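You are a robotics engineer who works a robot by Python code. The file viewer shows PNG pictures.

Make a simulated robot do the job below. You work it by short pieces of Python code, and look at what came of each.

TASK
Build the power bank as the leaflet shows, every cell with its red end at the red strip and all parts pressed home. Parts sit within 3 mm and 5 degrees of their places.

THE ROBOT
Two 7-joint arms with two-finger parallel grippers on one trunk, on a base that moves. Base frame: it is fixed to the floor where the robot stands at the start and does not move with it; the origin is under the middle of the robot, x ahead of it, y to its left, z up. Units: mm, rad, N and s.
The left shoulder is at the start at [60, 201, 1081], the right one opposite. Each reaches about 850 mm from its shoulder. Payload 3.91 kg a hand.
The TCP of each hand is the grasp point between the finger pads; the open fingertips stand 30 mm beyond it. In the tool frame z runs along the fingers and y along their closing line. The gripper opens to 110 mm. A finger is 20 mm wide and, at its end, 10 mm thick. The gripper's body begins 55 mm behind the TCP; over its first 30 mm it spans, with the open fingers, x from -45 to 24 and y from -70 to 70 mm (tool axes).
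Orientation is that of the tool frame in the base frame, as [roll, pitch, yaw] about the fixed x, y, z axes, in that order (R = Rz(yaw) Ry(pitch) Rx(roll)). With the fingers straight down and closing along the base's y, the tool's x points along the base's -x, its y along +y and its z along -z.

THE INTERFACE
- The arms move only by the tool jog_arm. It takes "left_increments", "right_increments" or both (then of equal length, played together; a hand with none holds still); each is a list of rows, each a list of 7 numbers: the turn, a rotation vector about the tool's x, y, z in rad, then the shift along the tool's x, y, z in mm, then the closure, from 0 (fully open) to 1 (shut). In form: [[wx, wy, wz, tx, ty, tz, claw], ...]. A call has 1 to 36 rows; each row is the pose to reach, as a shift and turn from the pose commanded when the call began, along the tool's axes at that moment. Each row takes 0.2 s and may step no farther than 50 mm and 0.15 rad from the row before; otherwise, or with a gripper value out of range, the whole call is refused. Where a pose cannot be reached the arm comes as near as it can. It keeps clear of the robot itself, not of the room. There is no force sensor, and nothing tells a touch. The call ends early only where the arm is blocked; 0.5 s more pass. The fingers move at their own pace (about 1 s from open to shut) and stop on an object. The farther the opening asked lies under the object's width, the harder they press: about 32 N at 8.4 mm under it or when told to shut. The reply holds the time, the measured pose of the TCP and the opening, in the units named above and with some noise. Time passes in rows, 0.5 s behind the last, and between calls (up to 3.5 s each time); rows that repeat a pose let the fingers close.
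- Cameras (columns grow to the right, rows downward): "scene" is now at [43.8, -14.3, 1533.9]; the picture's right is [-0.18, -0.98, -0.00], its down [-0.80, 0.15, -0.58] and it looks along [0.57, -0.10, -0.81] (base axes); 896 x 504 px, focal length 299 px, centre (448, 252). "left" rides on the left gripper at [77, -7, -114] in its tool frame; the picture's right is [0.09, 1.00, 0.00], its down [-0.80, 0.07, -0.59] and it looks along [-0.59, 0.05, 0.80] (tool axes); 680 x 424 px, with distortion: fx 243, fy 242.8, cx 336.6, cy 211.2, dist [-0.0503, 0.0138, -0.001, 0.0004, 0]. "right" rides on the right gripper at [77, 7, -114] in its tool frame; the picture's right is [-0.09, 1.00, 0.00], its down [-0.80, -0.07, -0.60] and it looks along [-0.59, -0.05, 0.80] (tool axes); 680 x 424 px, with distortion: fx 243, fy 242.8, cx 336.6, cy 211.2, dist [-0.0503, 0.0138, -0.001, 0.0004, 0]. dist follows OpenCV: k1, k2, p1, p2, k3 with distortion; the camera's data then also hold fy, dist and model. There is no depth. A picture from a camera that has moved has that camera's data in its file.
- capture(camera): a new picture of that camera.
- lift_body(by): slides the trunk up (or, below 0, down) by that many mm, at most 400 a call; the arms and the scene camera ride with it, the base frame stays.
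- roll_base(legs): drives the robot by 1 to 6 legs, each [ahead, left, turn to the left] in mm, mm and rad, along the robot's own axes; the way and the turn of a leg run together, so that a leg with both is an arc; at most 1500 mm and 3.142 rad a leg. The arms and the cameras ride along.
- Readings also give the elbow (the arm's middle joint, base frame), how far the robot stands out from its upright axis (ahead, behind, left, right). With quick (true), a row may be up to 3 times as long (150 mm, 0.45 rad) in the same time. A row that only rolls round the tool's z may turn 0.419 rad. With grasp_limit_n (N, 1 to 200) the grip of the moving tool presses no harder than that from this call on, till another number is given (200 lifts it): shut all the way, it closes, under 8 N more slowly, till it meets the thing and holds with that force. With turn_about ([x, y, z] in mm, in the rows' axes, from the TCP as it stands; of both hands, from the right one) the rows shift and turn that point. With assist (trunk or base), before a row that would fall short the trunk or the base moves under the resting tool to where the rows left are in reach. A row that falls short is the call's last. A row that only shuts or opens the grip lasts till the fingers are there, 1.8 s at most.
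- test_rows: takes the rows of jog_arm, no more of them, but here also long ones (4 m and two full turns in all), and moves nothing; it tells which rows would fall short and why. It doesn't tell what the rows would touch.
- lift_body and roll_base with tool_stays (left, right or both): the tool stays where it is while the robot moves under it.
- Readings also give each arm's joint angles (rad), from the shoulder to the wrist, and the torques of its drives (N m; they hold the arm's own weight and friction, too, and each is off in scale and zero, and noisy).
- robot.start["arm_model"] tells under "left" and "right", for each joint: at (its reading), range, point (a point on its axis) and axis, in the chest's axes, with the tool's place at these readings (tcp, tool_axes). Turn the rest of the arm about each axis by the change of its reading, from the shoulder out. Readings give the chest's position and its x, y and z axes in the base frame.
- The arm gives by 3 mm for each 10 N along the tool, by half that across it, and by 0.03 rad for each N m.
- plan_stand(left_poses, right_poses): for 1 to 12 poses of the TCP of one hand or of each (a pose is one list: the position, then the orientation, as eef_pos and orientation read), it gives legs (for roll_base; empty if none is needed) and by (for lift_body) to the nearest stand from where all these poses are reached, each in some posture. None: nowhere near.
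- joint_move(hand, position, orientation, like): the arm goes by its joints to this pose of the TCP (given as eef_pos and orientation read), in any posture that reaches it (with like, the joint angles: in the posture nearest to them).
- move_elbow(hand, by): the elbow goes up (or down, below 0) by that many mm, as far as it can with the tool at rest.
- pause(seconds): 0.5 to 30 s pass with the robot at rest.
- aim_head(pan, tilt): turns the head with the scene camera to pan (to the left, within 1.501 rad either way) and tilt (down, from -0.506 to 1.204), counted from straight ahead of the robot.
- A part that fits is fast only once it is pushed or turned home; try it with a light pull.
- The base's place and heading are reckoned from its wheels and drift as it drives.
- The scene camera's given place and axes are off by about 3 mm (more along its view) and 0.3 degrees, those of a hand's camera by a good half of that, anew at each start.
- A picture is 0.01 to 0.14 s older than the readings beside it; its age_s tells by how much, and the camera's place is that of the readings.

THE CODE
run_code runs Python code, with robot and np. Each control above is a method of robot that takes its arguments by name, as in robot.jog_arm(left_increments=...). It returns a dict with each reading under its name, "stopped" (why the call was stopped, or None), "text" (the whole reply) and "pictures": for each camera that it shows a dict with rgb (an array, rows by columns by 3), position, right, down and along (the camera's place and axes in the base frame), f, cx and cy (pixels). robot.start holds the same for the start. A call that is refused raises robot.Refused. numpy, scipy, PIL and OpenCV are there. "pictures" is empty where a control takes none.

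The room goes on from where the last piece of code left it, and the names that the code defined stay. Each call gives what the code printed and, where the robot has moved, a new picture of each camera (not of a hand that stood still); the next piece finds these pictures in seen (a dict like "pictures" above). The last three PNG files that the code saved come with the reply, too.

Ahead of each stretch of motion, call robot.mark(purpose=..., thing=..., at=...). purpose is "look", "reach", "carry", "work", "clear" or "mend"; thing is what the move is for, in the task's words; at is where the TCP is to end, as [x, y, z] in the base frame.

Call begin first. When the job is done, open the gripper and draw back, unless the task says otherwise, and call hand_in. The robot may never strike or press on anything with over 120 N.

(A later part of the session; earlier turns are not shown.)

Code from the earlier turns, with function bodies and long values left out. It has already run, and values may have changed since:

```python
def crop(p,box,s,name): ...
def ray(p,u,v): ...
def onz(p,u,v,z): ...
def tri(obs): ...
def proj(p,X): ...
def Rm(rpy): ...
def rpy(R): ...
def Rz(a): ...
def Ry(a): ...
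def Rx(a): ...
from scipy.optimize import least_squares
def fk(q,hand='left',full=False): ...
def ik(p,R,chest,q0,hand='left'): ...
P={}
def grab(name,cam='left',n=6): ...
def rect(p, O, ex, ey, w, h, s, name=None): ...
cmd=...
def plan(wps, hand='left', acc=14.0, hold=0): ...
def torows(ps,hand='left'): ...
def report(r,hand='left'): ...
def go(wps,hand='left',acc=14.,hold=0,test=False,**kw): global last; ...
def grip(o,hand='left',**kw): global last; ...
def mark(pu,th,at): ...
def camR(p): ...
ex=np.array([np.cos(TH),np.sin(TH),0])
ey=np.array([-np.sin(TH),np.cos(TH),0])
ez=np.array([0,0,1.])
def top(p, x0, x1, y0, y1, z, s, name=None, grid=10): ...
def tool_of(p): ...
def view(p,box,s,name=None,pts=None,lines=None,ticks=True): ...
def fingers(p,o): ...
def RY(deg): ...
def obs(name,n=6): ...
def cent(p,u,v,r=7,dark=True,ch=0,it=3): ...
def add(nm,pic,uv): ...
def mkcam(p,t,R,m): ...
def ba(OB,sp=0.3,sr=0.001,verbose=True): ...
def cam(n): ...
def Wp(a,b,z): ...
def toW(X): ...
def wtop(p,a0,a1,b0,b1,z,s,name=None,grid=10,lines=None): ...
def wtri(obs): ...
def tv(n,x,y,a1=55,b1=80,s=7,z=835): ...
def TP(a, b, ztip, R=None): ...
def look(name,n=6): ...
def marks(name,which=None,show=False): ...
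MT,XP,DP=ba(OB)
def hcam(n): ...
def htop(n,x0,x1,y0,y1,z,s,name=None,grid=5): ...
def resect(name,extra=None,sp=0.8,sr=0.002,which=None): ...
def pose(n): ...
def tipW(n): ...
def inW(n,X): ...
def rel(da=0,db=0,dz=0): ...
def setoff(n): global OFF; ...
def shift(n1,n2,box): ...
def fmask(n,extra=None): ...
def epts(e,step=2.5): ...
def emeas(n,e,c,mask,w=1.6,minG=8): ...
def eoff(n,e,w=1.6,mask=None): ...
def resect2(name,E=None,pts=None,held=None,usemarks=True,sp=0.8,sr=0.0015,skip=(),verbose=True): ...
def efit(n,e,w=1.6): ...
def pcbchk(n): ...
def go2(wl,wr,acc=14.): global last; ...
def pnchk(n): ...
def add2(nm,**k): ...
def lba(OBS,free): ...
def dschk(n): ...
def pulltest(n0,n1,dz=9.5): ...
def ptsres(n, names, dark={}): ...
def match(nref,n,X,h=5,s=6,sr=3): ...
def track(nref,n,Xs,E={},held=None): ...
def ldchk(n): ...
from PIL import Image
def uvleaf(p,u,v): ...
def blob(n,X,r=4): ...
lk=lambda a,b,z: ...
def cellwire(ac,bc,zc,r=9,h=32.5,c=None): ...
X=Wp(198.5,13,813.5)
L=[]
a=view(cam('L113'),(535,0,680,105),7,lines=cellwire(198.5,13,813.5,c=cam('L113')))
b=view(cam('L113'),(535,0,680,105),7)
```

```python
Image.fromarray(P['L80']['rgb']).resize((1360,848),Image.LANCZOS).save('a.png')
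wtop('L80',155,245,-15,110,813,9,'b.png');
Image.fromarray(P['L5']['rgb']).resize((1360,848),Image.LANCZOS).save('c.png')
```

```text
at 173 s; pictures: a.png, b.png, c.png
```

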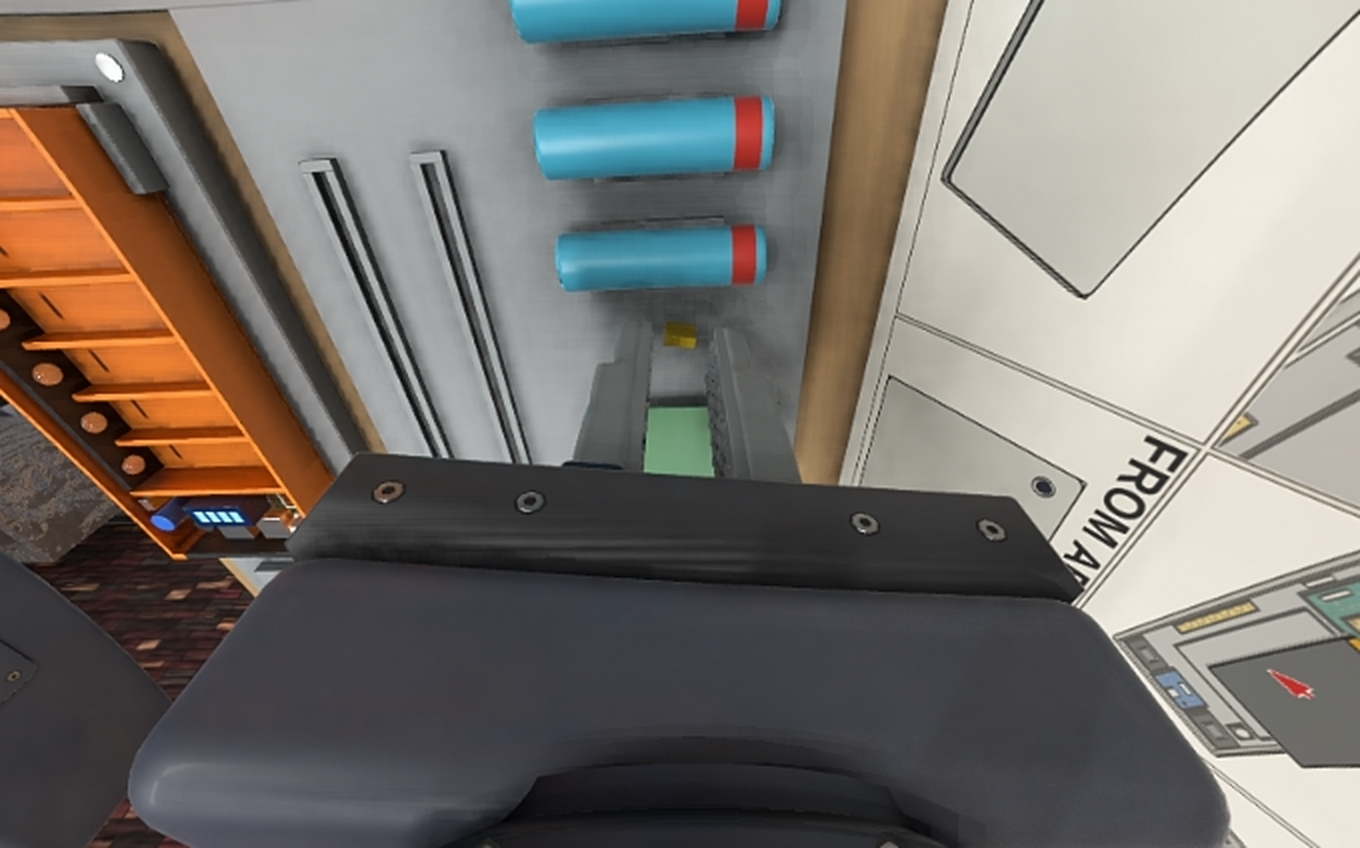

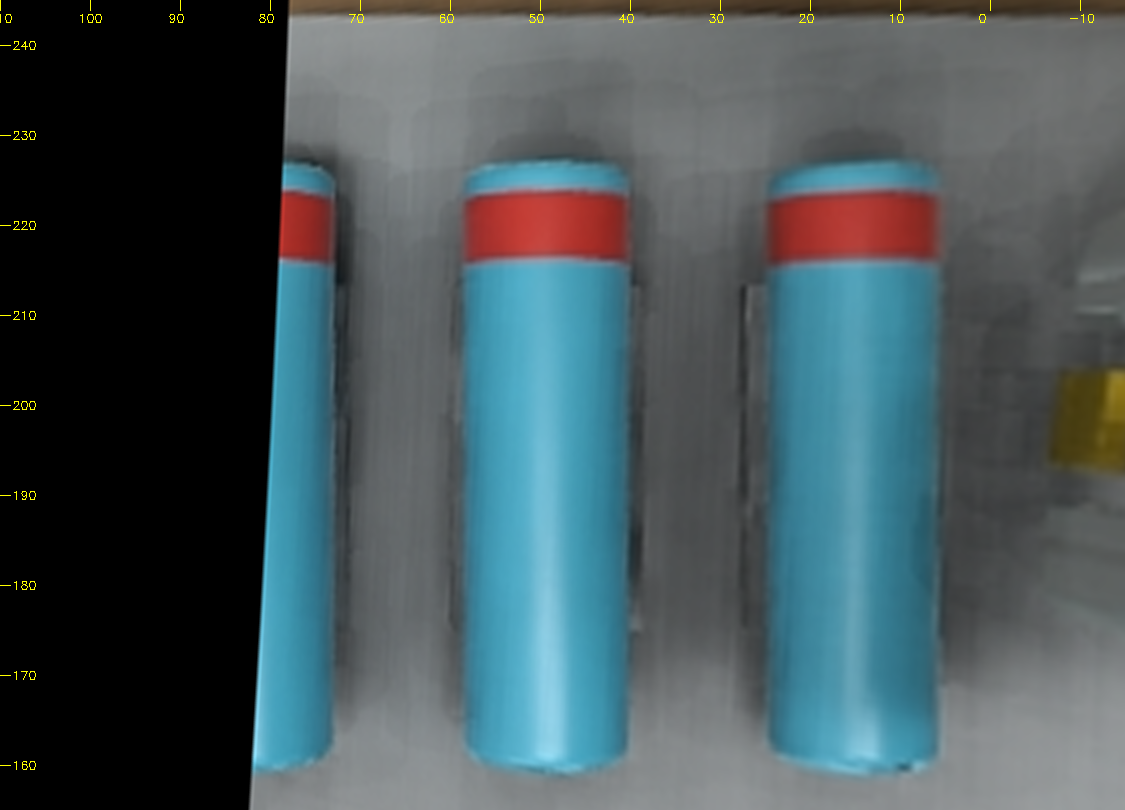

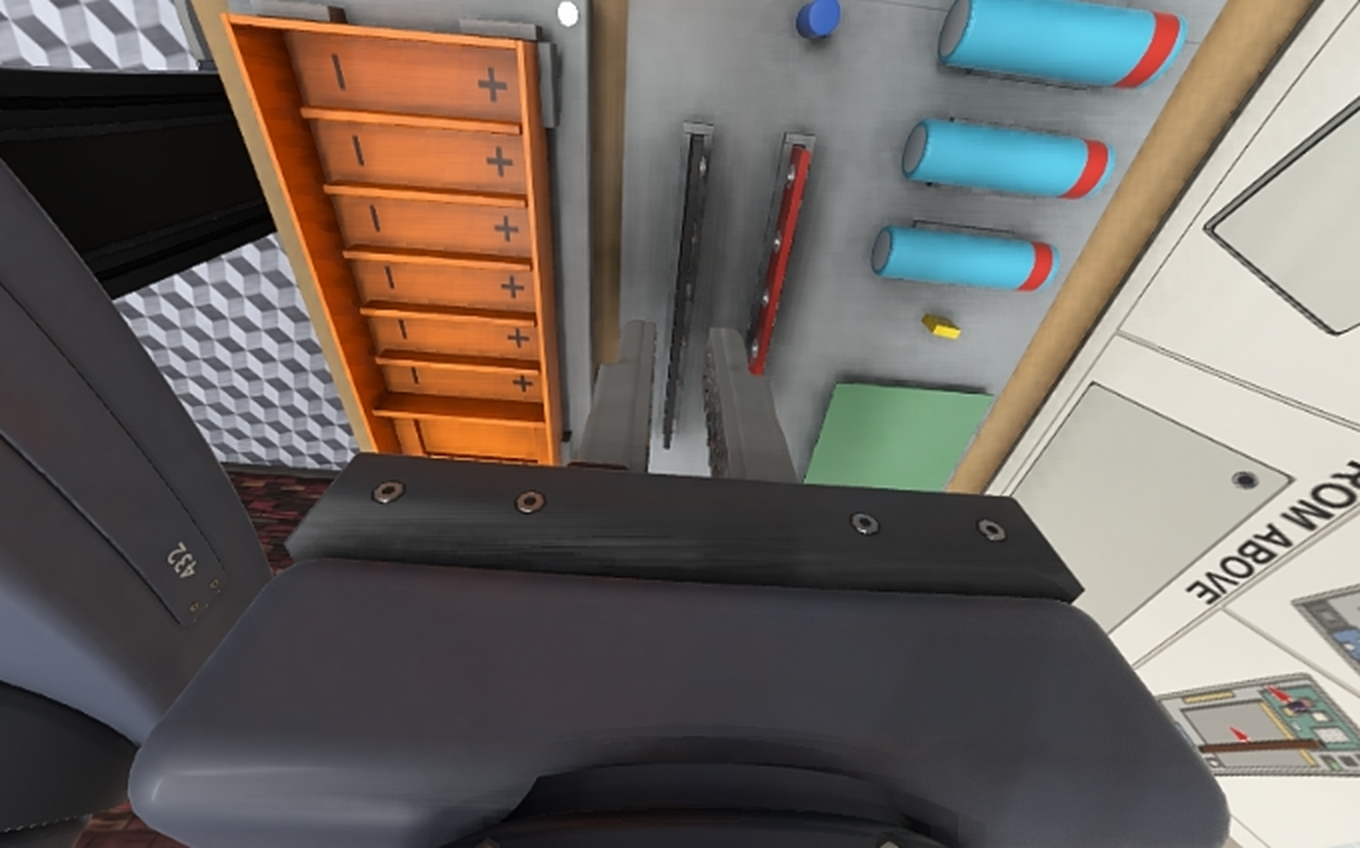

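```python
from scipy.ndimage import map_coordinates
def cellsil(x,c,r=9.,h=32.5,ch=0.6):
    # x: a,b,z,yaw,pitch ; returns 3D silhouette pts and outward 3D-neighbour pts, tags
    C=Wp(*x[:3]);ax=np.cos(x[4])*(np.cos(x[3])*ex+np.sin(x[3])*ey)+np.sin(x[4])*ez
    e2=np.cross(ez,ax);e2/=np.linalg.norm(e2);e3=np.cross(ax,e2)
    w=c['position']-C;d=np.array([w@e2,w@e3]);D=np.linalg.norm(d);a0=np.arctan2(d[1],d[0]);da=np.arccos(r/D);wa=w@ax
    X=[];T=[];K=[]
    for s in(-1,1):
        n=np.cos(a0+s*da)*e2+np.sin(a0+s*da)*e3
        for q in np.linspace(-h+4,h-14,12): X.append(C+q*ax+r*n);T.append(ax);K.append('s%d'%s)
    for s in(-1,1):
        front=s*wa<h   # end face hidden: the arc on the camera side is the outline
        for f in np.linspace(-0.6,0.6,7):
            t=a0+f*da+(0 if front else np.pi)
            n=np.cos(t)*e2+np.sin(t)*e3;X.append(C+s*(h-0.3*ch)*ax+(r-0.3*ch)*n);T.append(np.cross(ax,n));K.append('e%d'%s)
    X=np.array(X);U=proj(c,X);V=proj(c,X+0.2*np.array(T))-U;N=np.stack([V[:,1],-V[:,0]],1);N/=np.linalg.norm(N,axis=1)[:,None]
    Uc=proj(c,C+np.clip((X-C)@ax,-h+6,h-6)[:,None]*ax);N*=np.sign(((U-Uc)*N).sum(1))[:,None]
    return U,N,K
def cellmeas(n,x,c,w,mask=None,**kw):
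    rgb=P[n]['rgb'].astype(float);F=rgb[...,2]-rgb[...,0]
    U,N,K=cellsil(x,c,**kw);out=[]
    ts=np.arange(-w-2,w+2.01,0.25)
    for i,(u,nn) in enumerate(zip(U,N)):
        q=u+ts[:,None]*nn
        if q[:,0].min()<1 or q[:,0].max()>678 or q[:,1].min()<1 or q[:,1].max()>422: continue
        if mask is not None and mask[int(u[1]),int(u[0])]: continue
        f=map_coordinates(F,[q[:,1],q[:,0]],order=1);g=-np.gradient(f)
        g=np.convolve(g,np.ones(5)/5,'same');g[:8]=0;g[-8:]=0;j=g.argmax()
        if f[max(j-8,0)]<25 or f[max(j-8,0)]-f[min(j+8,len(f)-1)]<25: continue
        sl=slice(j-6,j+7);gg=np.clip(-np.gradient(f)[sl],0,None)**2;t=(gg*ts[sl]).sum()/gg.sum()
        out.append((i,u+t*nn))
    return out
def cellfit(pics,x0,free=(0,1,2),r=9.,h=32.5,fitrh=False,ws=(6,3,2),cams=None,masks=None,verbose=True):
    x=np.array(x0,float);free=list(free)
    cams=cams or {n:cam(n) for n in pics};masks=masks or {n:fmask(n) for n in pics}
    for w in ws:
        M={n:cellmeas(n,x,cams[n],w,masks[n],r=r,h=h) for n in pics}
        def res(y):
            xx=x.copy();xx[free]=y[:len(free)];rr,hh=(y[-2],y[-1]) if fitrh else (r,h);o=[]
            for n in pics:
                if not M[n]: continue
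                U,N,K=cellsil(xx,cams[n],rr,hh);i=[m[0] for m in M[n]]
                o.append(((np.array([m[1] for m in M[n]])-U[i])*N[i]).sum(1))
            return np.concatenate(o)
        s=least_squares(res,np.r_[x[free],[r,h] if fitrh else []],loss='soft_l1',f_scale=0.4)
        x[free]=s.x[:len(free)]
        if fitrh: r,h=s.x[-2:]
    if verbose:
        K=cellsil(x,cams[pics[0]])[2]
        print('cell',x[:3],'yaw,pitch deg',np.degrees(x[3:]),'r,h',round(r,2),round(h,2),'med',round(float(np.median(abs(s.fun))),2),{n:[sum(K[m[0]]==k for m in M[n]) for k in('s-1','s1','e-1','e1')] for n in pics})
    return x
for b0 in (15,49,83):
    cellfit(['L80','L82','L16','L5','L6'],[194,b0,813,0,0],fitrh=True)
    cellfit(['L80','L82','L16','L5','L6'],[194,b0,813,0,0],free=(0,1,2,3))
    cellfit(['L80'],[194,b0,813,0,0],free=(0,1,2,3))
```

```text
cell [193.52  15.48 813.25] yaw,pitch deg [0. 0.] r,h 8.74 32.14 med 0.24 {'L80': [12, 12, 7, 7], 'L82': [12, 12, 7, 7], 'L16': [12, 12, 0, 7], 'L5': [12, 12, 0, 7], 'L6': [12, 12, 0, 7]}
cell [193.58  15.18 812.16] yaw,pitch deg [0.15 0.  ] r,h 9.0 32.5 med 0.34 {'L80': [12, 12, 7, 7], 'L82': [12, 12, 7, 7], 'L16': [12, 12, 0, 7], 'L5': [12, 12, 0, 7], 'L6': [12, 12, 0, 7]}
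cell [193.43  14.78 811.05] yaw,pitch deg [-0.05  0.  ] r,h 9.0 32.5 med 0.2 {'L80': [12, 12, 7, 7]}
cell [193.53  49.4  812.73] yaw,pitch deg [0. 0.] r,h 8.94 32.15 med 0.22 {'L80': [12, 12, 7, 7], 'L82': [12, 12, 7, 7], 'L16': [12, 12, 0, 7], 'L5': [12, 12, 0, 6], 'L6': [12, 12, 0, 7]}
cell [193.57  49.34 812.03] yaw,pitch deg [0.05 0.  ] r,h 9.0 32.5 med 0.28 {'L80': [12, 12, 7, 7], 'L82': [12, 12, 7, 7], 'L16': [12, 12, 0, 7], 'L5': [12, 12, 0, 6], 'L6': [12, 12, 1, 7]}
cell [193.52  49.26 811.29] yaw,pitch deg [0.07 0.  ] r,h 9.0 32.5 med 0.06 {'L80': [12, 12, 7, 7]}
cell [191.64  81.53 820.14] yaw,pitch deg [0. 0.] r,h 8.8 28.18 med 0.27 {'L80': [0, 12, 3, 0], 'L82': [0, 12, 2, 0], 'L16': [0, 12, 2, 4], 'L5': [0, 12, 5, 7], 'L6': [0, 12, 2, 4]}
cell [193.79  82.28 812.2 ] yaw,pitch deg [0.08 0.  ] r,h 9.0 32.5 med 0.29 {'L80': [0, 12, 3, 2], 'L82': [0, 12, 2, 0], 'L16': [0, 12, 0, 4], 'L5': [0, 12, 0, 6], 'L6': [0, 12, 0, 5]}
cell [193.52  82.36 810.97] yaw,pitch deg [0.07 0.  ] r,h 9.0 32.5 med 0.05 {'L80': [0, 12, 3, 2]}
at 173 s; pictures: none, as the robot has not moved
```

```python
import functools
_cs=cellsil
def cellsil(x,c,r=8.9,h=32.5,ch=1.5): return _cs(x,c,r,h,ch)
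CF=functools.partial(cellfit,r=8.9,h=32.5)
OFF=np.array([-1.5,0.2,1.4])
mark('reach','cell 1',TP(193.2,15.3,817.8))
wps=[dict(p=TP(26,-64.6,852),v=14,b=10),dict(p=TP(185,12,848),o=78,b=16),dict(p=TP(193.2,15.3,830),v=16,b=4),dict(p=TP(193.2,15.3,817.8),v=10)]
go(wps,test=True)
go(wps,hold=0)
look('L116')
x1=CF(['L116'],[193.5,15.3,812.8,0,0],free=(0,1,2,3));x2=CF(['L116'],[193.5,49.3,812.8,0,0],free=(0,1,2,3));x3=CF(['L116'],[193.5,82.4,812.8,0,0],free=(0,1,2,3))
view(cam('L116'),(240,0,440,230),4.5,'a.png',lines=cellwire(*x1[:3],c=cam('L116')));
```

```text
12 rows: every row is in reach
t 175.5 stop None tcp [ 687.8 -165.4  847.8] err [-1.91  2.03  1.4 ] rot err(mrad) [ 1.96 -0.71  0.54] open 77.4
  q [-0.347, 1.0, -0.031, 1.583, -0.468, 0.731, -0.922] tau [-4.56, -13.07, 1.58, -3.17, -0.01, 0.08, -0.09]
L116 cam-derived tcp [ 687.84 -168.35  848.28] vs cmd [-1.87 -0.92  1.88] [ 2.9  -0.49 -0.48]
   tip (a,b,z) [192.91  14.25 818.28]
cell [193.95  14.3  812.52] yaw,pitch deg [-0.14  0.  ] r,h 8.9 32.5 med 0.17 {'L116': [12, 12, 7, 7]}
cell [193.87  48.84 813.29] yaw,pitch deg [0.14 0.  ] r,h 8.9 32.5 med 0.1 {'L116': [12, 12, 7, 7]}
cell [194.04  81.58 813.11] yaw,pitch deg [-0.01  0.  ] r,h 8.9 32.5 med 0.16 {'L116': [12, 12, 7, 7]}
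at 175 s; pictures: scene, left, a.png
```

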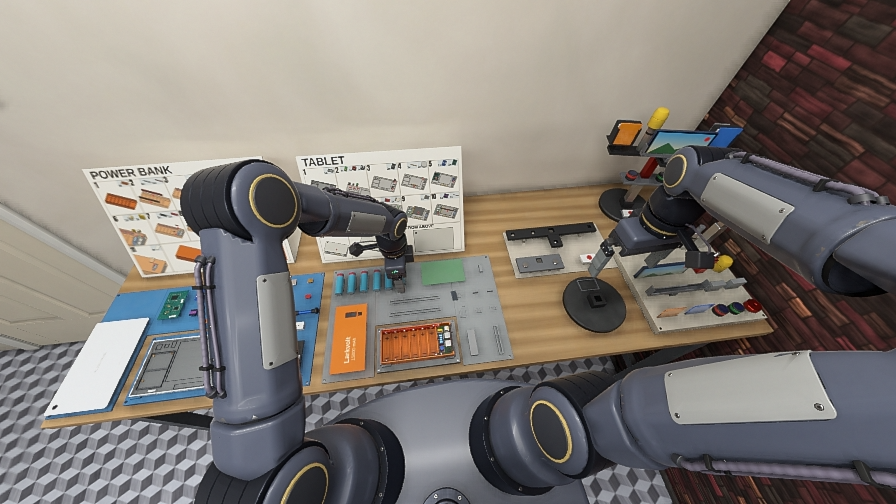

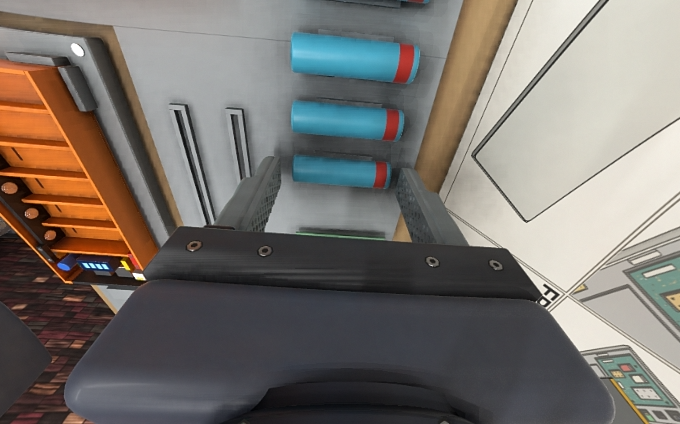

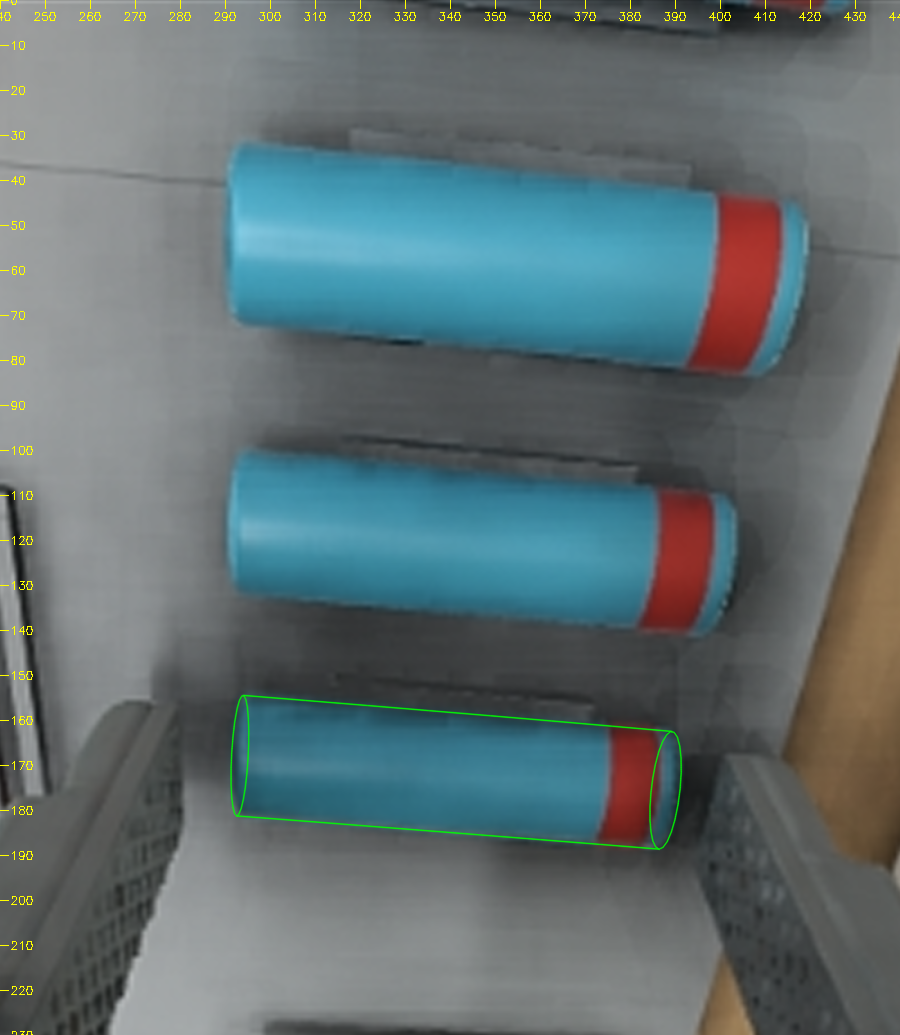

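```python
grip(56,grasp_limit_n=22)
look('L117')
x1=CF(['L117'],x1,free=(0,1,2,3),masks={'L117':None})
def tooltip(n,x):
    t,R=pose(n);return (Wp(*x[:3])-t)@R
print('in tool',tooltip('L117',x1))
view(cam('L117'),(260,130,420,220),8,'a.png',lines=cellwire(*x1[:3],c=cam('L117')));
```

```text
t 176.8 stop None tcp [ 687.7 -165.8  847.8] err [-2.01  1.63  1.4 ] rot err(mrad) [6.2  3.24 1.56] open 64.3
  q [-0.349, 1.002, -0.031, 1.578, -0.466, 0.738, -0.922] tau [-4.39, -13.96, 1.66, -3.34, 0.0, 0.09, -0.1]
L117 cam-derived tcp [ 688.3  -166.93  847.82] vs cmd [-1.41  0.5   1.42] [ 4.89  3.02 -2.32]
   tip (a,b,z) [193.17  15.75 817.82]
cell [192.98  16.16 811.95] yaw,pitch deg [-0.07  0.  ] r,h 8.9 32.5 med 0.11 {'L117': [12, 12, 7, 7]}
in tool [ 0.39 -0.17 35.87]
at 177 s; pictures: scene, left, a.png
```

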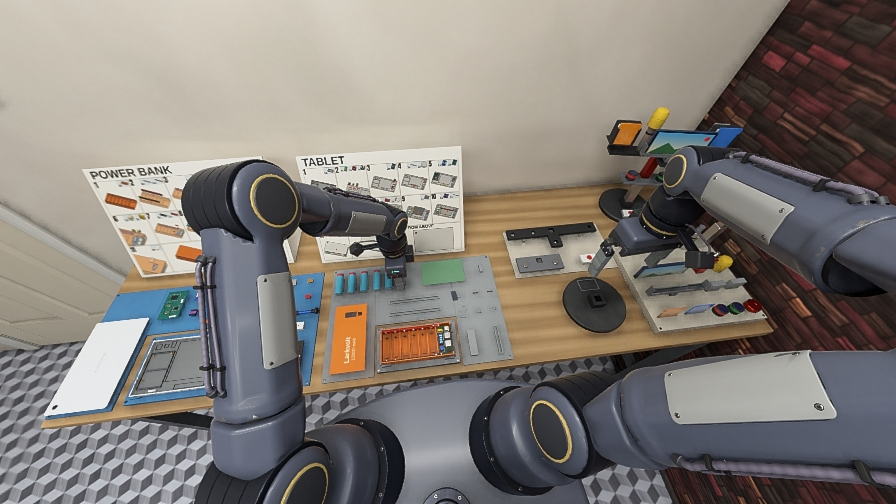

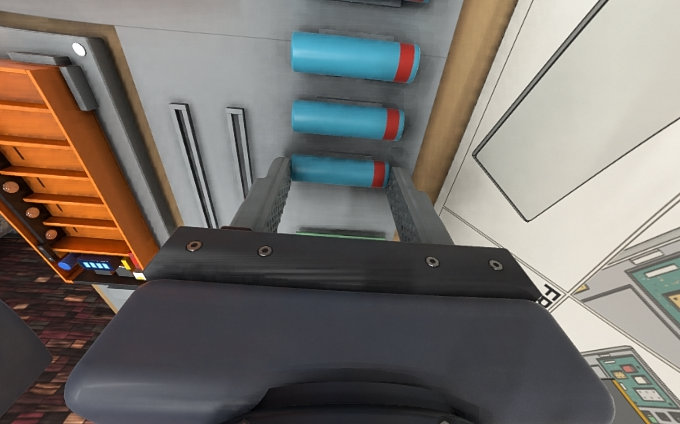

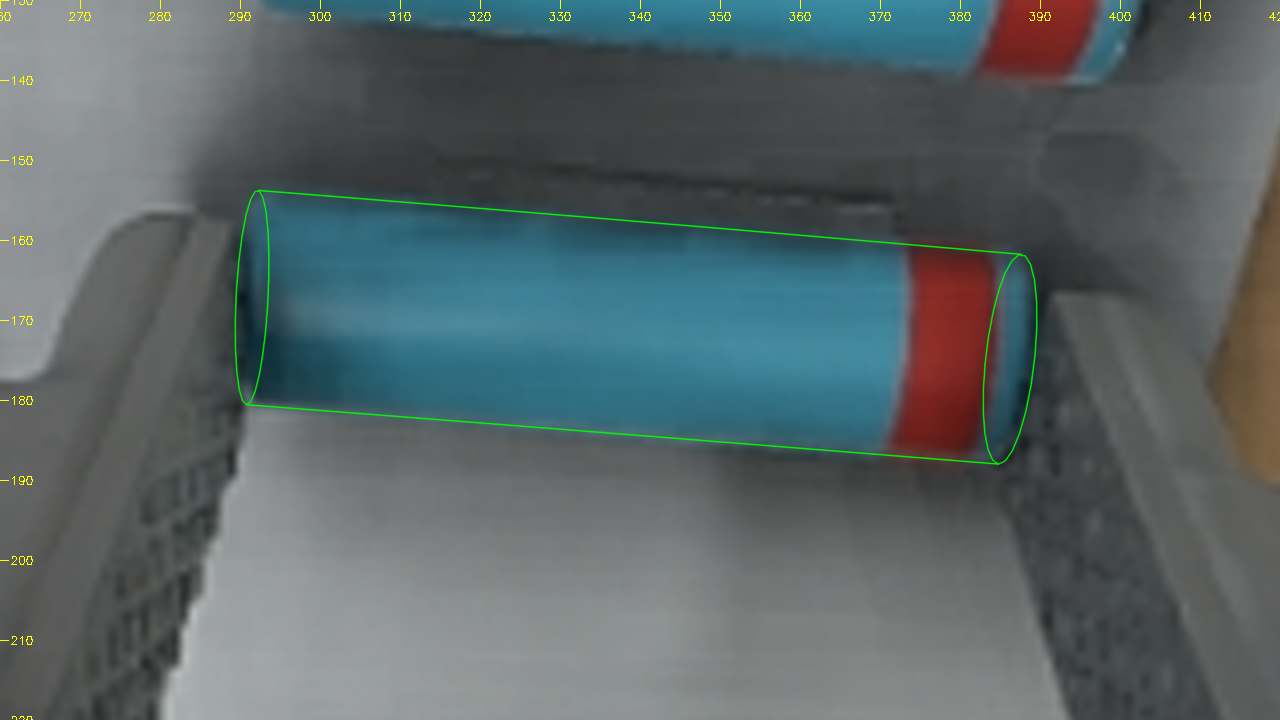

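```python
CLbox=[[(x,y,z) for x in(-10,10) for y in(-34,34) for z in(26,45)]]
def carrycell(k,bs,zh=849.,da=-0.3):
    global OFF
    p0=cmd['left'][0].copy();OFF=np.array([-1.2,0.2,2.2])
    mark('carry','cell %d'%k,TP(da,bs,835))
    go([dict(p=p0+[0,0,46],v=18,b=25),dict(p=TP(da+6,bs+2,864),b=9),dict(p=TP(da,bs,zh),v=9)],hold=1)
def cellchk(n,xt,img='a.png'):
    look(n);resect2(n,held=CLbox);setoff(n)
    x=CF([n],np.r_[inW(n,[xt])[0],0,0],free=(0,1,2,3),masks={n:None},ws=(4,2.5,2))
    print('in tool',tooltip(n,x))
    view(cam(n),(260,120,420,220),8,img,lines=cellwire(*x[:3],c=cam(n)));return x
carrycell(1,-54.9)
x=cellchk('L118',(0.3,0,35.6))
```

```text
t 179.5 stop None tcp [ 491.  -226.2  877.5] err [-1.09 -0.17  0.7 ] rot err(mrad) [ 6.2   3.23 -0.44] open 64.3
  q [-0.792, 0.819, -0.061, 2.112, -0.454, 0.501, -0.452] tau [-2.85, -9.99, 0.73, -1.85, -0.07, -0.02, -0.04]
L118 cam-derived tcp [ 491.98 -225.28  879.52] vs cmd [-0.11  0.75  2.72] [ 6.17  2.48 -0.76]
   tip (a,b,z) [  0.67 -54.1  849.52]
   resect2 {'farO': 39, 'farI': 39, 'nearO': 31, 'nearI': 31, 'postFO': 3, 'postNO': 2, 'postFI': 3, 'postNI': 3, 'postFa': 3, 'postNa': 3} pts 8 [-0.46 -0.76 -0.54] [-1.97  0.27  0.41] med px 0.2 tip [  0.25 -54.95 848.98]
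   OFF [-0.65  0.12  2.18]
cell [  0.19 -54.58 842.72] yaw,pitch deg [0.12 0.  ] r,h 8.9 32.5 med 0.14 {'L118': [12, 12, 7, 6]}
in tool [ 0.34 -0.05 36.25]
at 180 s; pictures: scene, left, a.png
```

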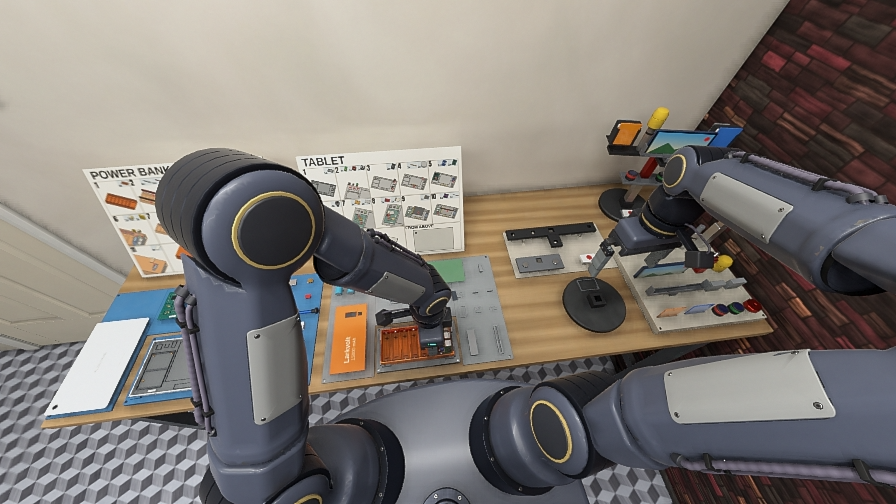

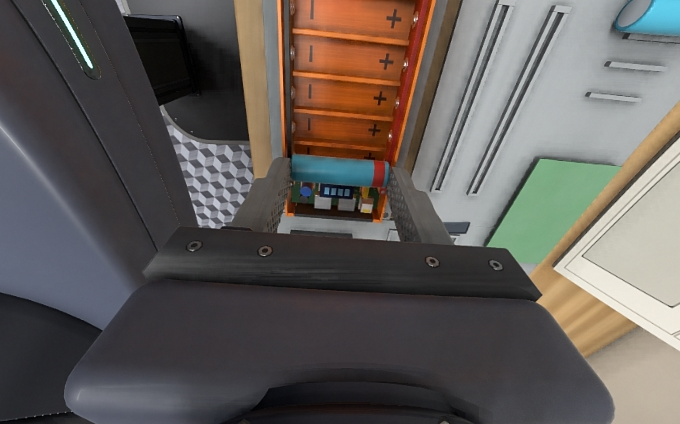

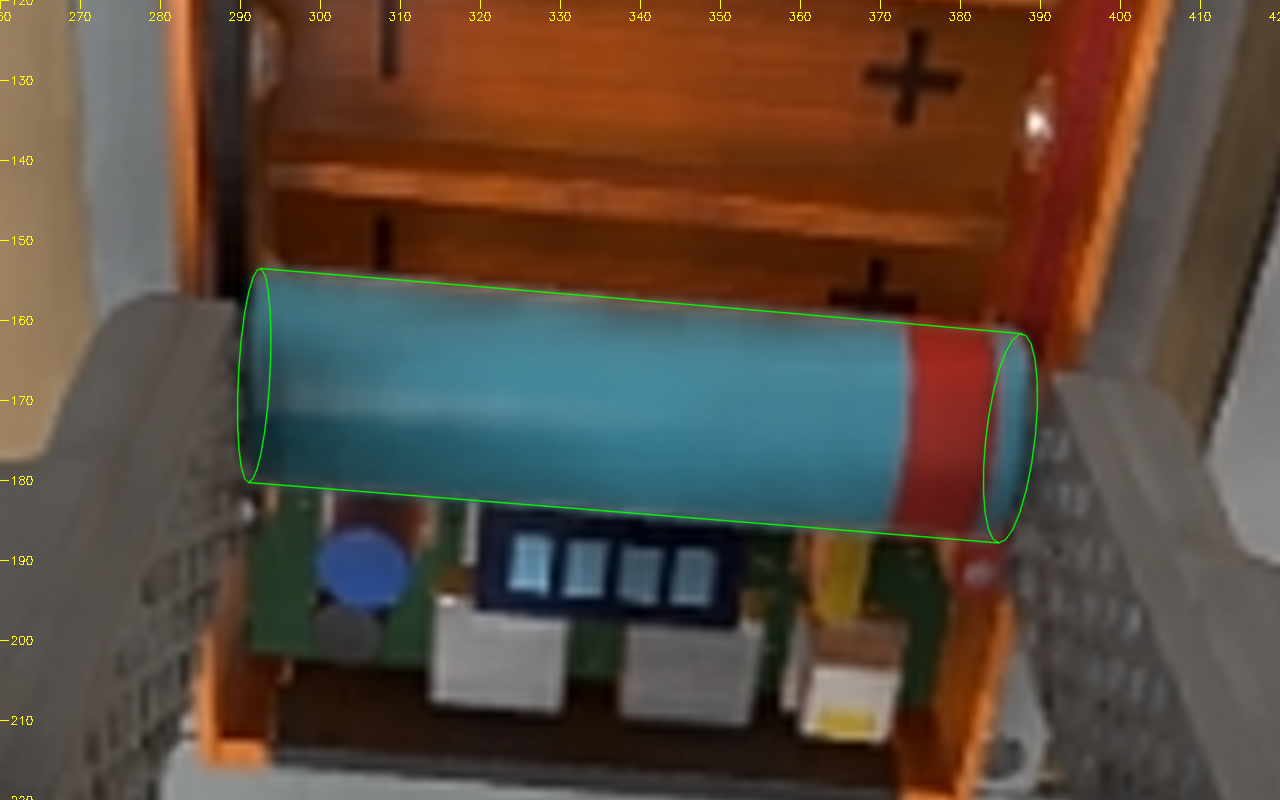

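```python
go([dict(p=rel(-0.15,0,-5),v=3)],hold=0)
x=cellchk('L119',(0.3,0,36))
```

```text
t 180.2 stop None tcp [ 491.2 -224.9  873.2] err [-0.74  1.12  1.4 ] rot err(mrad) [ 6.2   3.23 -0.44] open 64.3
  q [-0.792, 0.834, -0.068, 2.112, -0.459, 0.485, -0.449] tau [-2.51, -9.58, 0.81, -1.74, -0.04, -0.07, -0.04]
L119 cam-derived tcp [ 492.12 -225.32  873.48] vs cmd [0.18 0.7  1.68] [ 6.69  2.23 -0.65]
   tip (a,b,z) [  0.82 -54.12 843.48]
   resect2 {'farO': 39, 'farI': 38, 'nearO': 30, 'nearI': 30, 'postFO': 3, 'postNO': 2, 'postFI': 3, 'postNI': 3, 'postFa': 3, 'postNa': 3} pts 8 [-0.54 -0.62  0.5 ] [-1.59  0.1   0.08] med px 0.12 tip [  0.32 -54.82 843.98]
   OFF [-0.43  0.24  2.18]
cell [  0.25 -54.47 837.96] yaw,pitch deg [-0.07  0.  ] r,h 8.9 32.5 med 0.1 {'L119': [11, 12, 7, 6]}
in tool [ 0.32 -0.05 36.02]
at 180 s; pictures: scene, left, a.png
```

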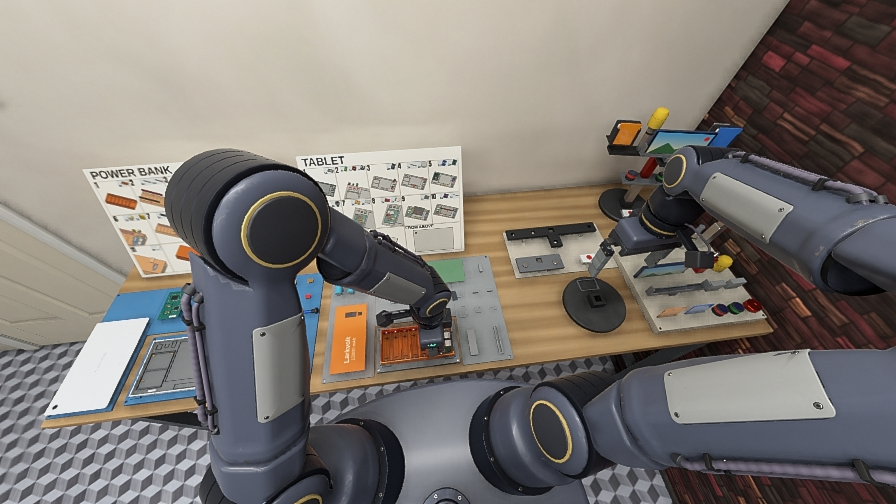

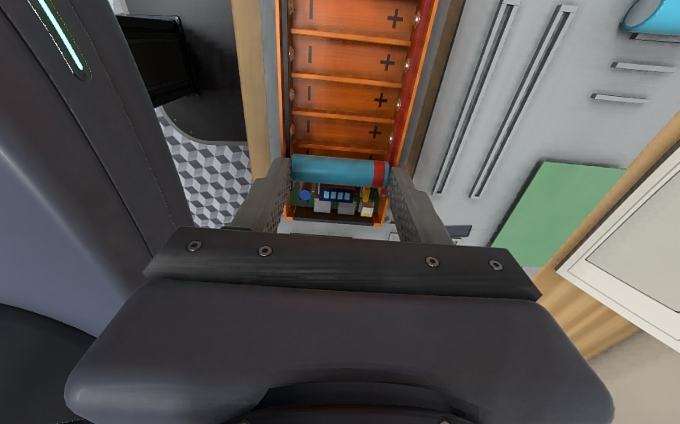

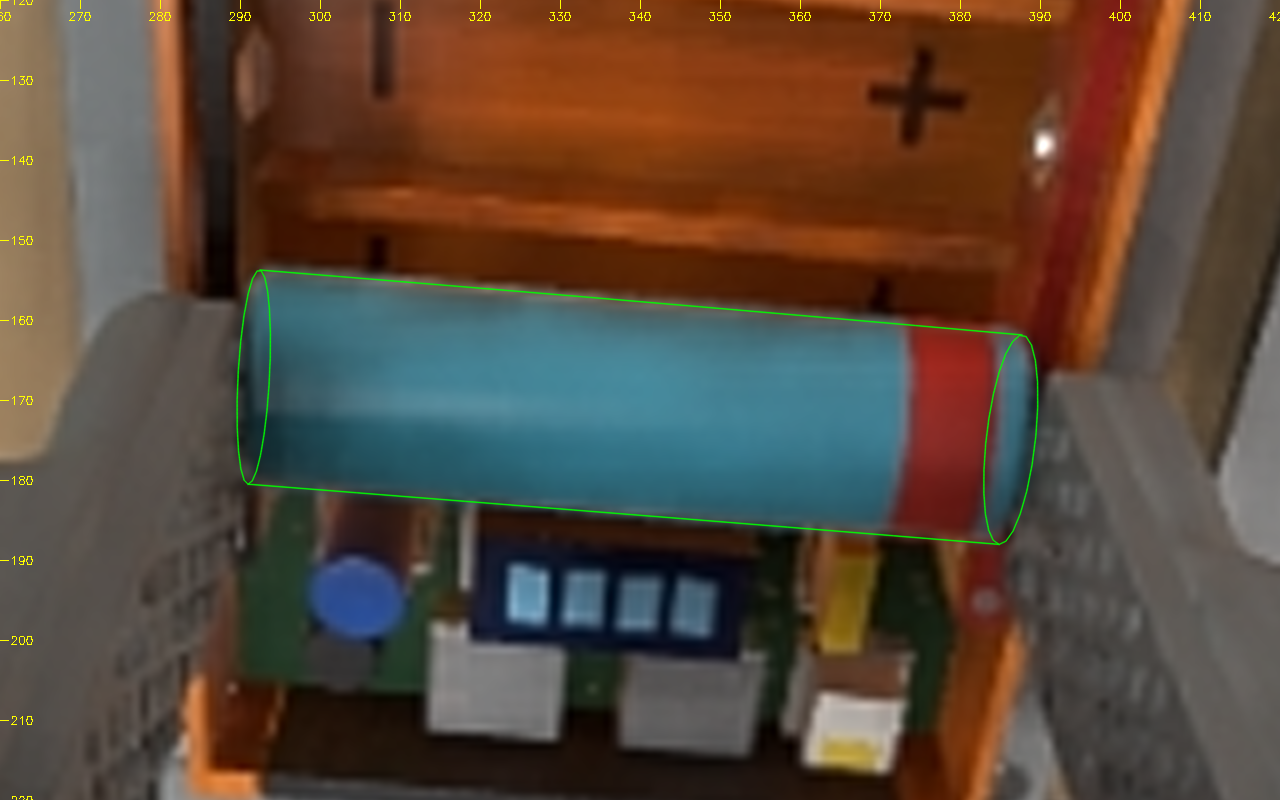

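```python
go([dict(p=rel(-0.3,0,-8.7),v=4)],hold=0)
x=cellchk('L120',(0.3,0,36))
```

```text
t 181.3 stop None tcp [ 491.3 -224.8  864.2] err [-0.34  1.2   1.1 ] rot err(mrad) [6.08 1.24 1.55] open 64.3
  q [-0.796, 0.859, -0.079, 2.114, -0.468, 0.457, -0.44] tau [-3.0, -9.36, 1.1, -2.03, 0.09, 0.15, -0.09]
L120 cam-derived tcp [ 489.58 -226.23  866.25] vs cmd [-2.05 -0.23  3.15] [ 5.7   3.65 -0.26]
   tip (a,b,z) [ -1.7  -55.21 836.25]
   resect2 {'farO': 37, 'farI': 38, 'nearO': 29, 'nearI': 30, 'postFI': 3, 'postNI': 3, 'postFa': 3, 'postNa': 2} pts 8 [ 1.35  1.11 -0.6 ] [-1.67 -0.49  0.28] med px 0.2 tip [ -0.4  -54.08 835.65]
   OFF [-0.8   1.    2.55]
cell [ -0.48 -53.87 829.48] yaw,pitch deg [0.32 0.  ] r,h 8.9 32.5 med 0.06 {'L120': [2, 12, 7, 6]}
in tool [ 0.18 -0.06 36.17]
at 181 s; pictures: scene, left, a.png
```

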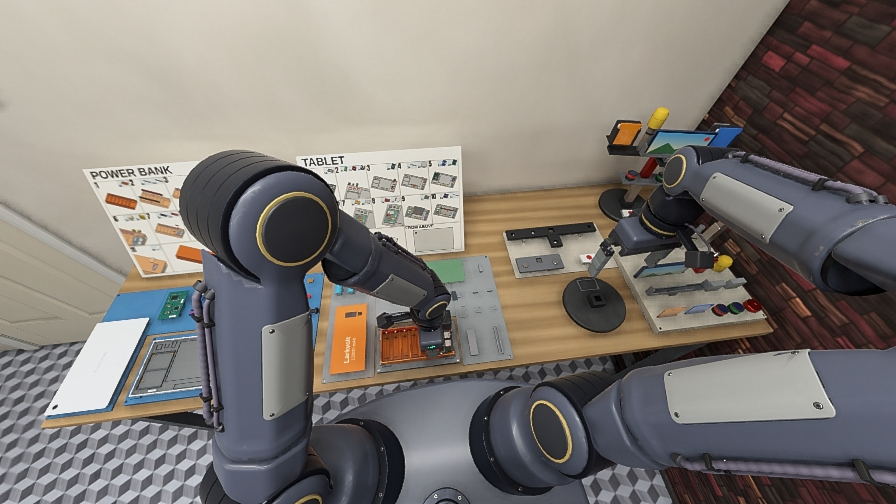

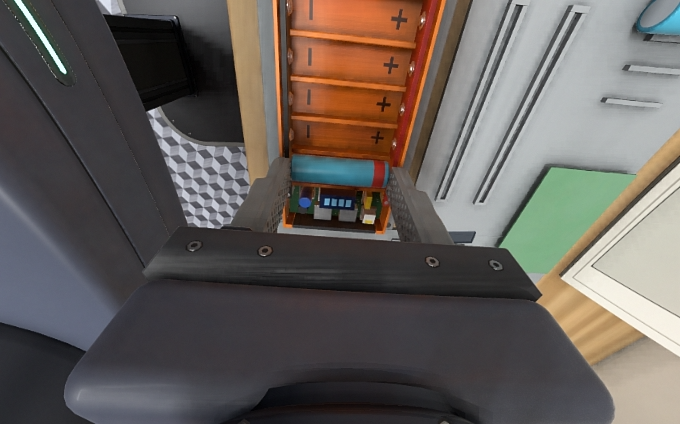

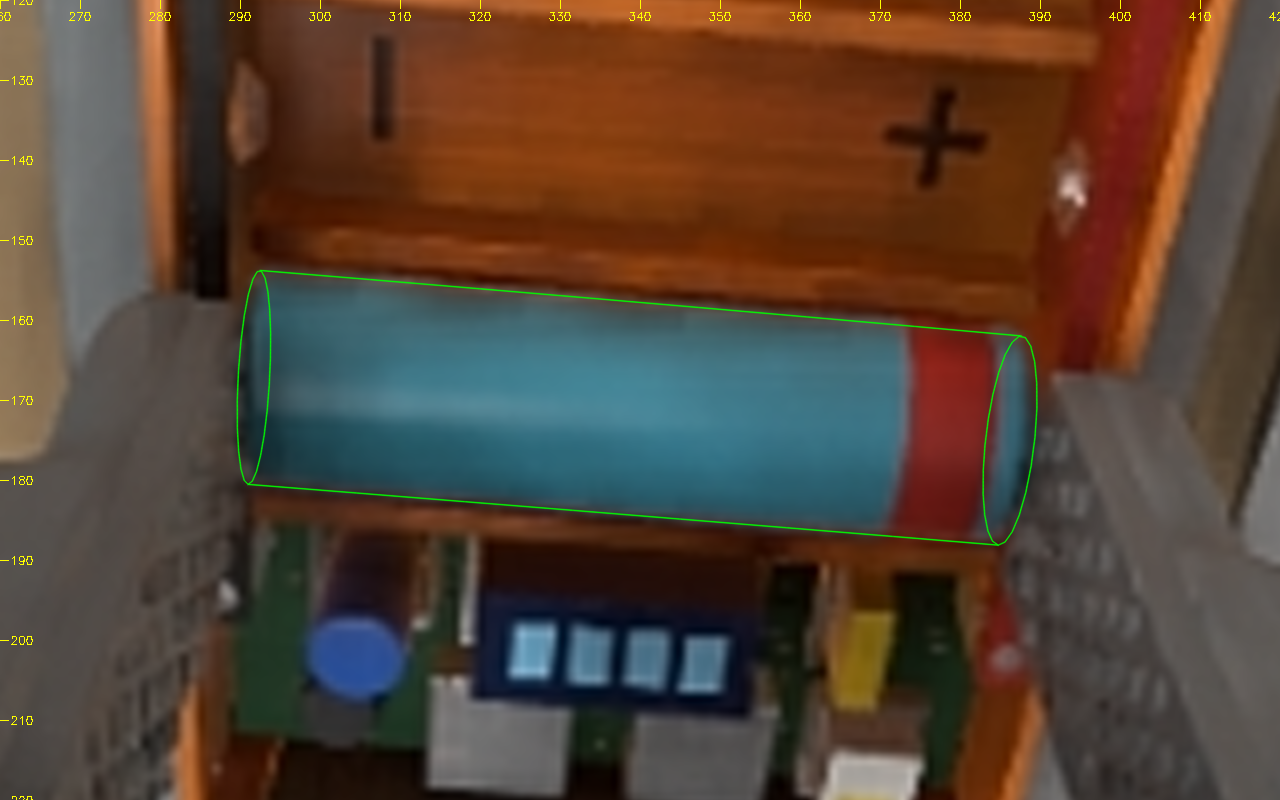

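```python
go([dict(p=rel(0,-0.5,0),v=2)])
grip(70)
look('L121');resect2('L121',held=CLbox);setoff('L121')
x=CF(['L121'],[-0.3,-54.8,823.8,0,0],free=(0,1,2,3),masks={'L121':None},ws=(4,2.5,2))
view(cam('L121'),(260,120,420,220),8,'a.png',lines=cellwire(*x[:3],c=cam('L121')));
```

```text
t 181.5 stop None tcp [ 491.2 -225.   864.2] err [-0.41  1.5   1.1 ] rot err(mrad) [6.2  3.24 1.56] open 64.3
  q [-0.796, 0.859, -0.079, 2.114, -0.466, 0.457, -0.44] tau [-2.82, -9.68, 0.91, -1.9, 0.0, 0.0, -0.1]
t 182.4 stop None tcp [ 491.4 -224.9  864.6] err [-0.21  1.6   1.5 ] rot err(mrad) [7.2  3.17 0.56] open 70.1
  q [-0.794, 0.859, -0.077, 2.112, -0.466, 0.461, -0.442] tau [-2.8, -9.83, 0.82, -1.82, -0.02, -0.01, -0.04]
L121 cam-derived tcp [ 489.69 -226.22  866.68] vs cmd [-1.92  0.28  3.58] [ 6.68  5.07 -0.68]
   tip (a,b,z) [ -1.64 -55.17 836.68]
   resect2 {'farO': 40, 'farI': 40, 'nearO': 34, 'nearI': 35, 'postFI': 3, 'postNI': 3, 'postFa': 3, 'postNa': 3} pts 8 [ 1.32  0.86 -0.6 ] [-1.69 -1.01  0.23] med px 0.2 tip [ -0.34 -54.28 836.08]
   OFF [-0.72  1.29  2.98]
cell [ -0.58 -55.8  822.7 ] yaw,pitch deg [0.09 0.  ] r,h 8.9 32.5 med 0.06 {'L121': [0, 12, 6, 6]}
at 182 s; pictures: scene, left, a.png
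```

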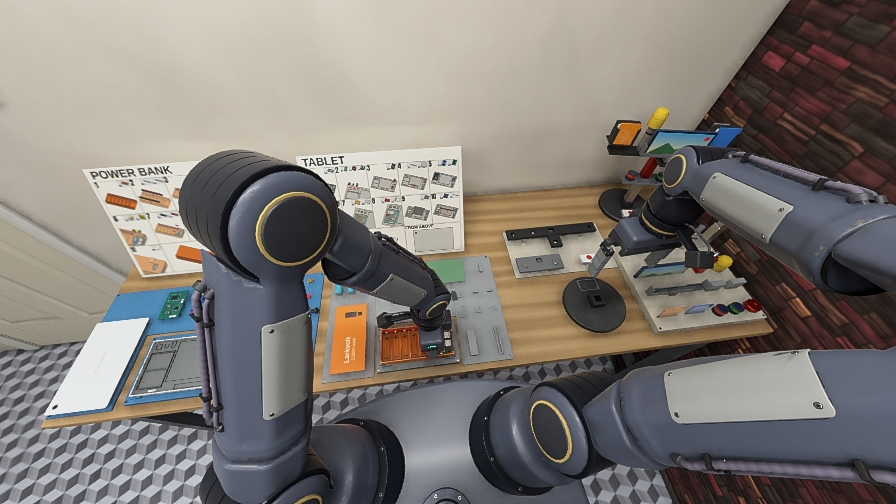

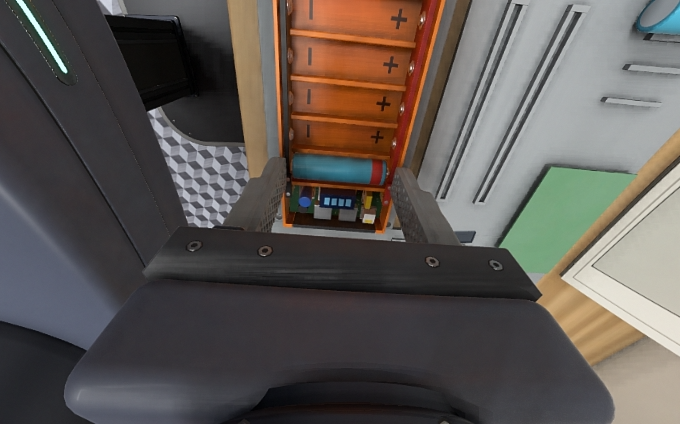

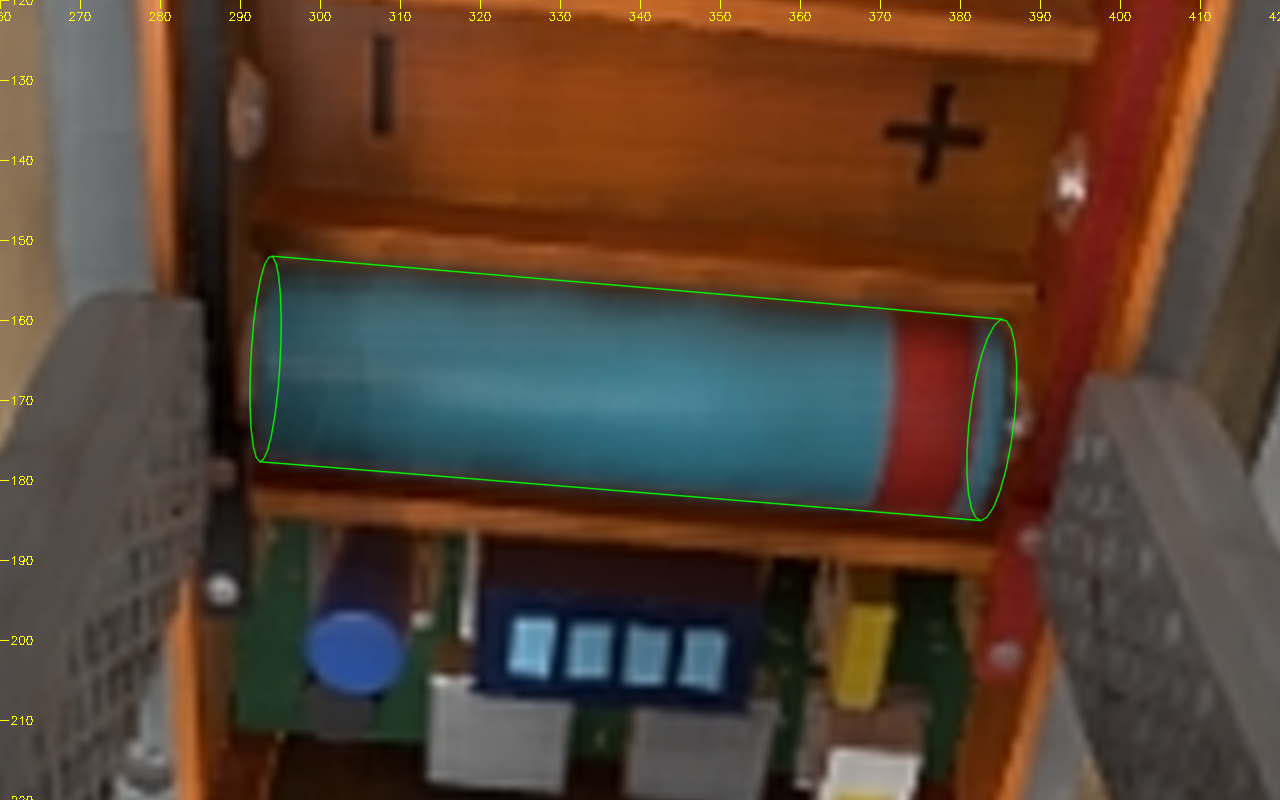

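```python
def presscell(k,bs,n,dz=None,o=36):
    mark('work','cell %d'%k,rel(0,0,-3))
    grip(o)
    go([dict(p=rel(0,0,dz),v=4)],hold=1)
    look(n);resect2(n,held=CLbox);setoff(n)
    view(cam(n),(260,120,420,220),8,'a.png',lines=cellwire(-0.23,bs,823.8,c=cam(n)))
presscell(1,-55,'L122',dz=-9.7)
```

```text
t 184.4 stop None tcp [ 491.8 -224.7  864.6] err [0.19 1.8  1.5 ] rot err(mrad) [ 4.21  3.35 -0.45] open 37.8
  q [-0.789, 0.857, -0.073, 2.112, -0.466, 0.459, -0.445] tau [-2.82, -9.76, 0.81, -1.81, 0.01, 0.04, -0.06]
t 185.8 stop None tcp [ 490.1 -225.5  862.3] err [-1.51  1.    8.9 ] rot err(mrad) [-2.09 -1.47  0.55] open 36.8
  q [-0.794, 0.867, -0.082, 2.115, -0.473, 0.438, -0.435] tau [-1.09, -3.93, -0.7, 0.14, -0.13, -0.19, -0.07]
L122 cam-derived tcp [ 491.87 -226.6   862.95] vs cmd [ 0.26 -0.09  9.55] [-1.92 -1.81  0.55]
   tip (a,b,z) [  0.78 -55.66 832.95]
   resect2 {'farO': 36, 'farI': 35, 'nearO': 33, 'nearI': 33} pts 7 [-0.93  0.49 -0.25] [ 0.1  -0.18  0.52] med px 0.1 tip [ -0.17 -55.22 832.7 ]
   OFF [-0.61  0.34  9.3 ]
at 186 s; pictures: scene, left, a.png
```

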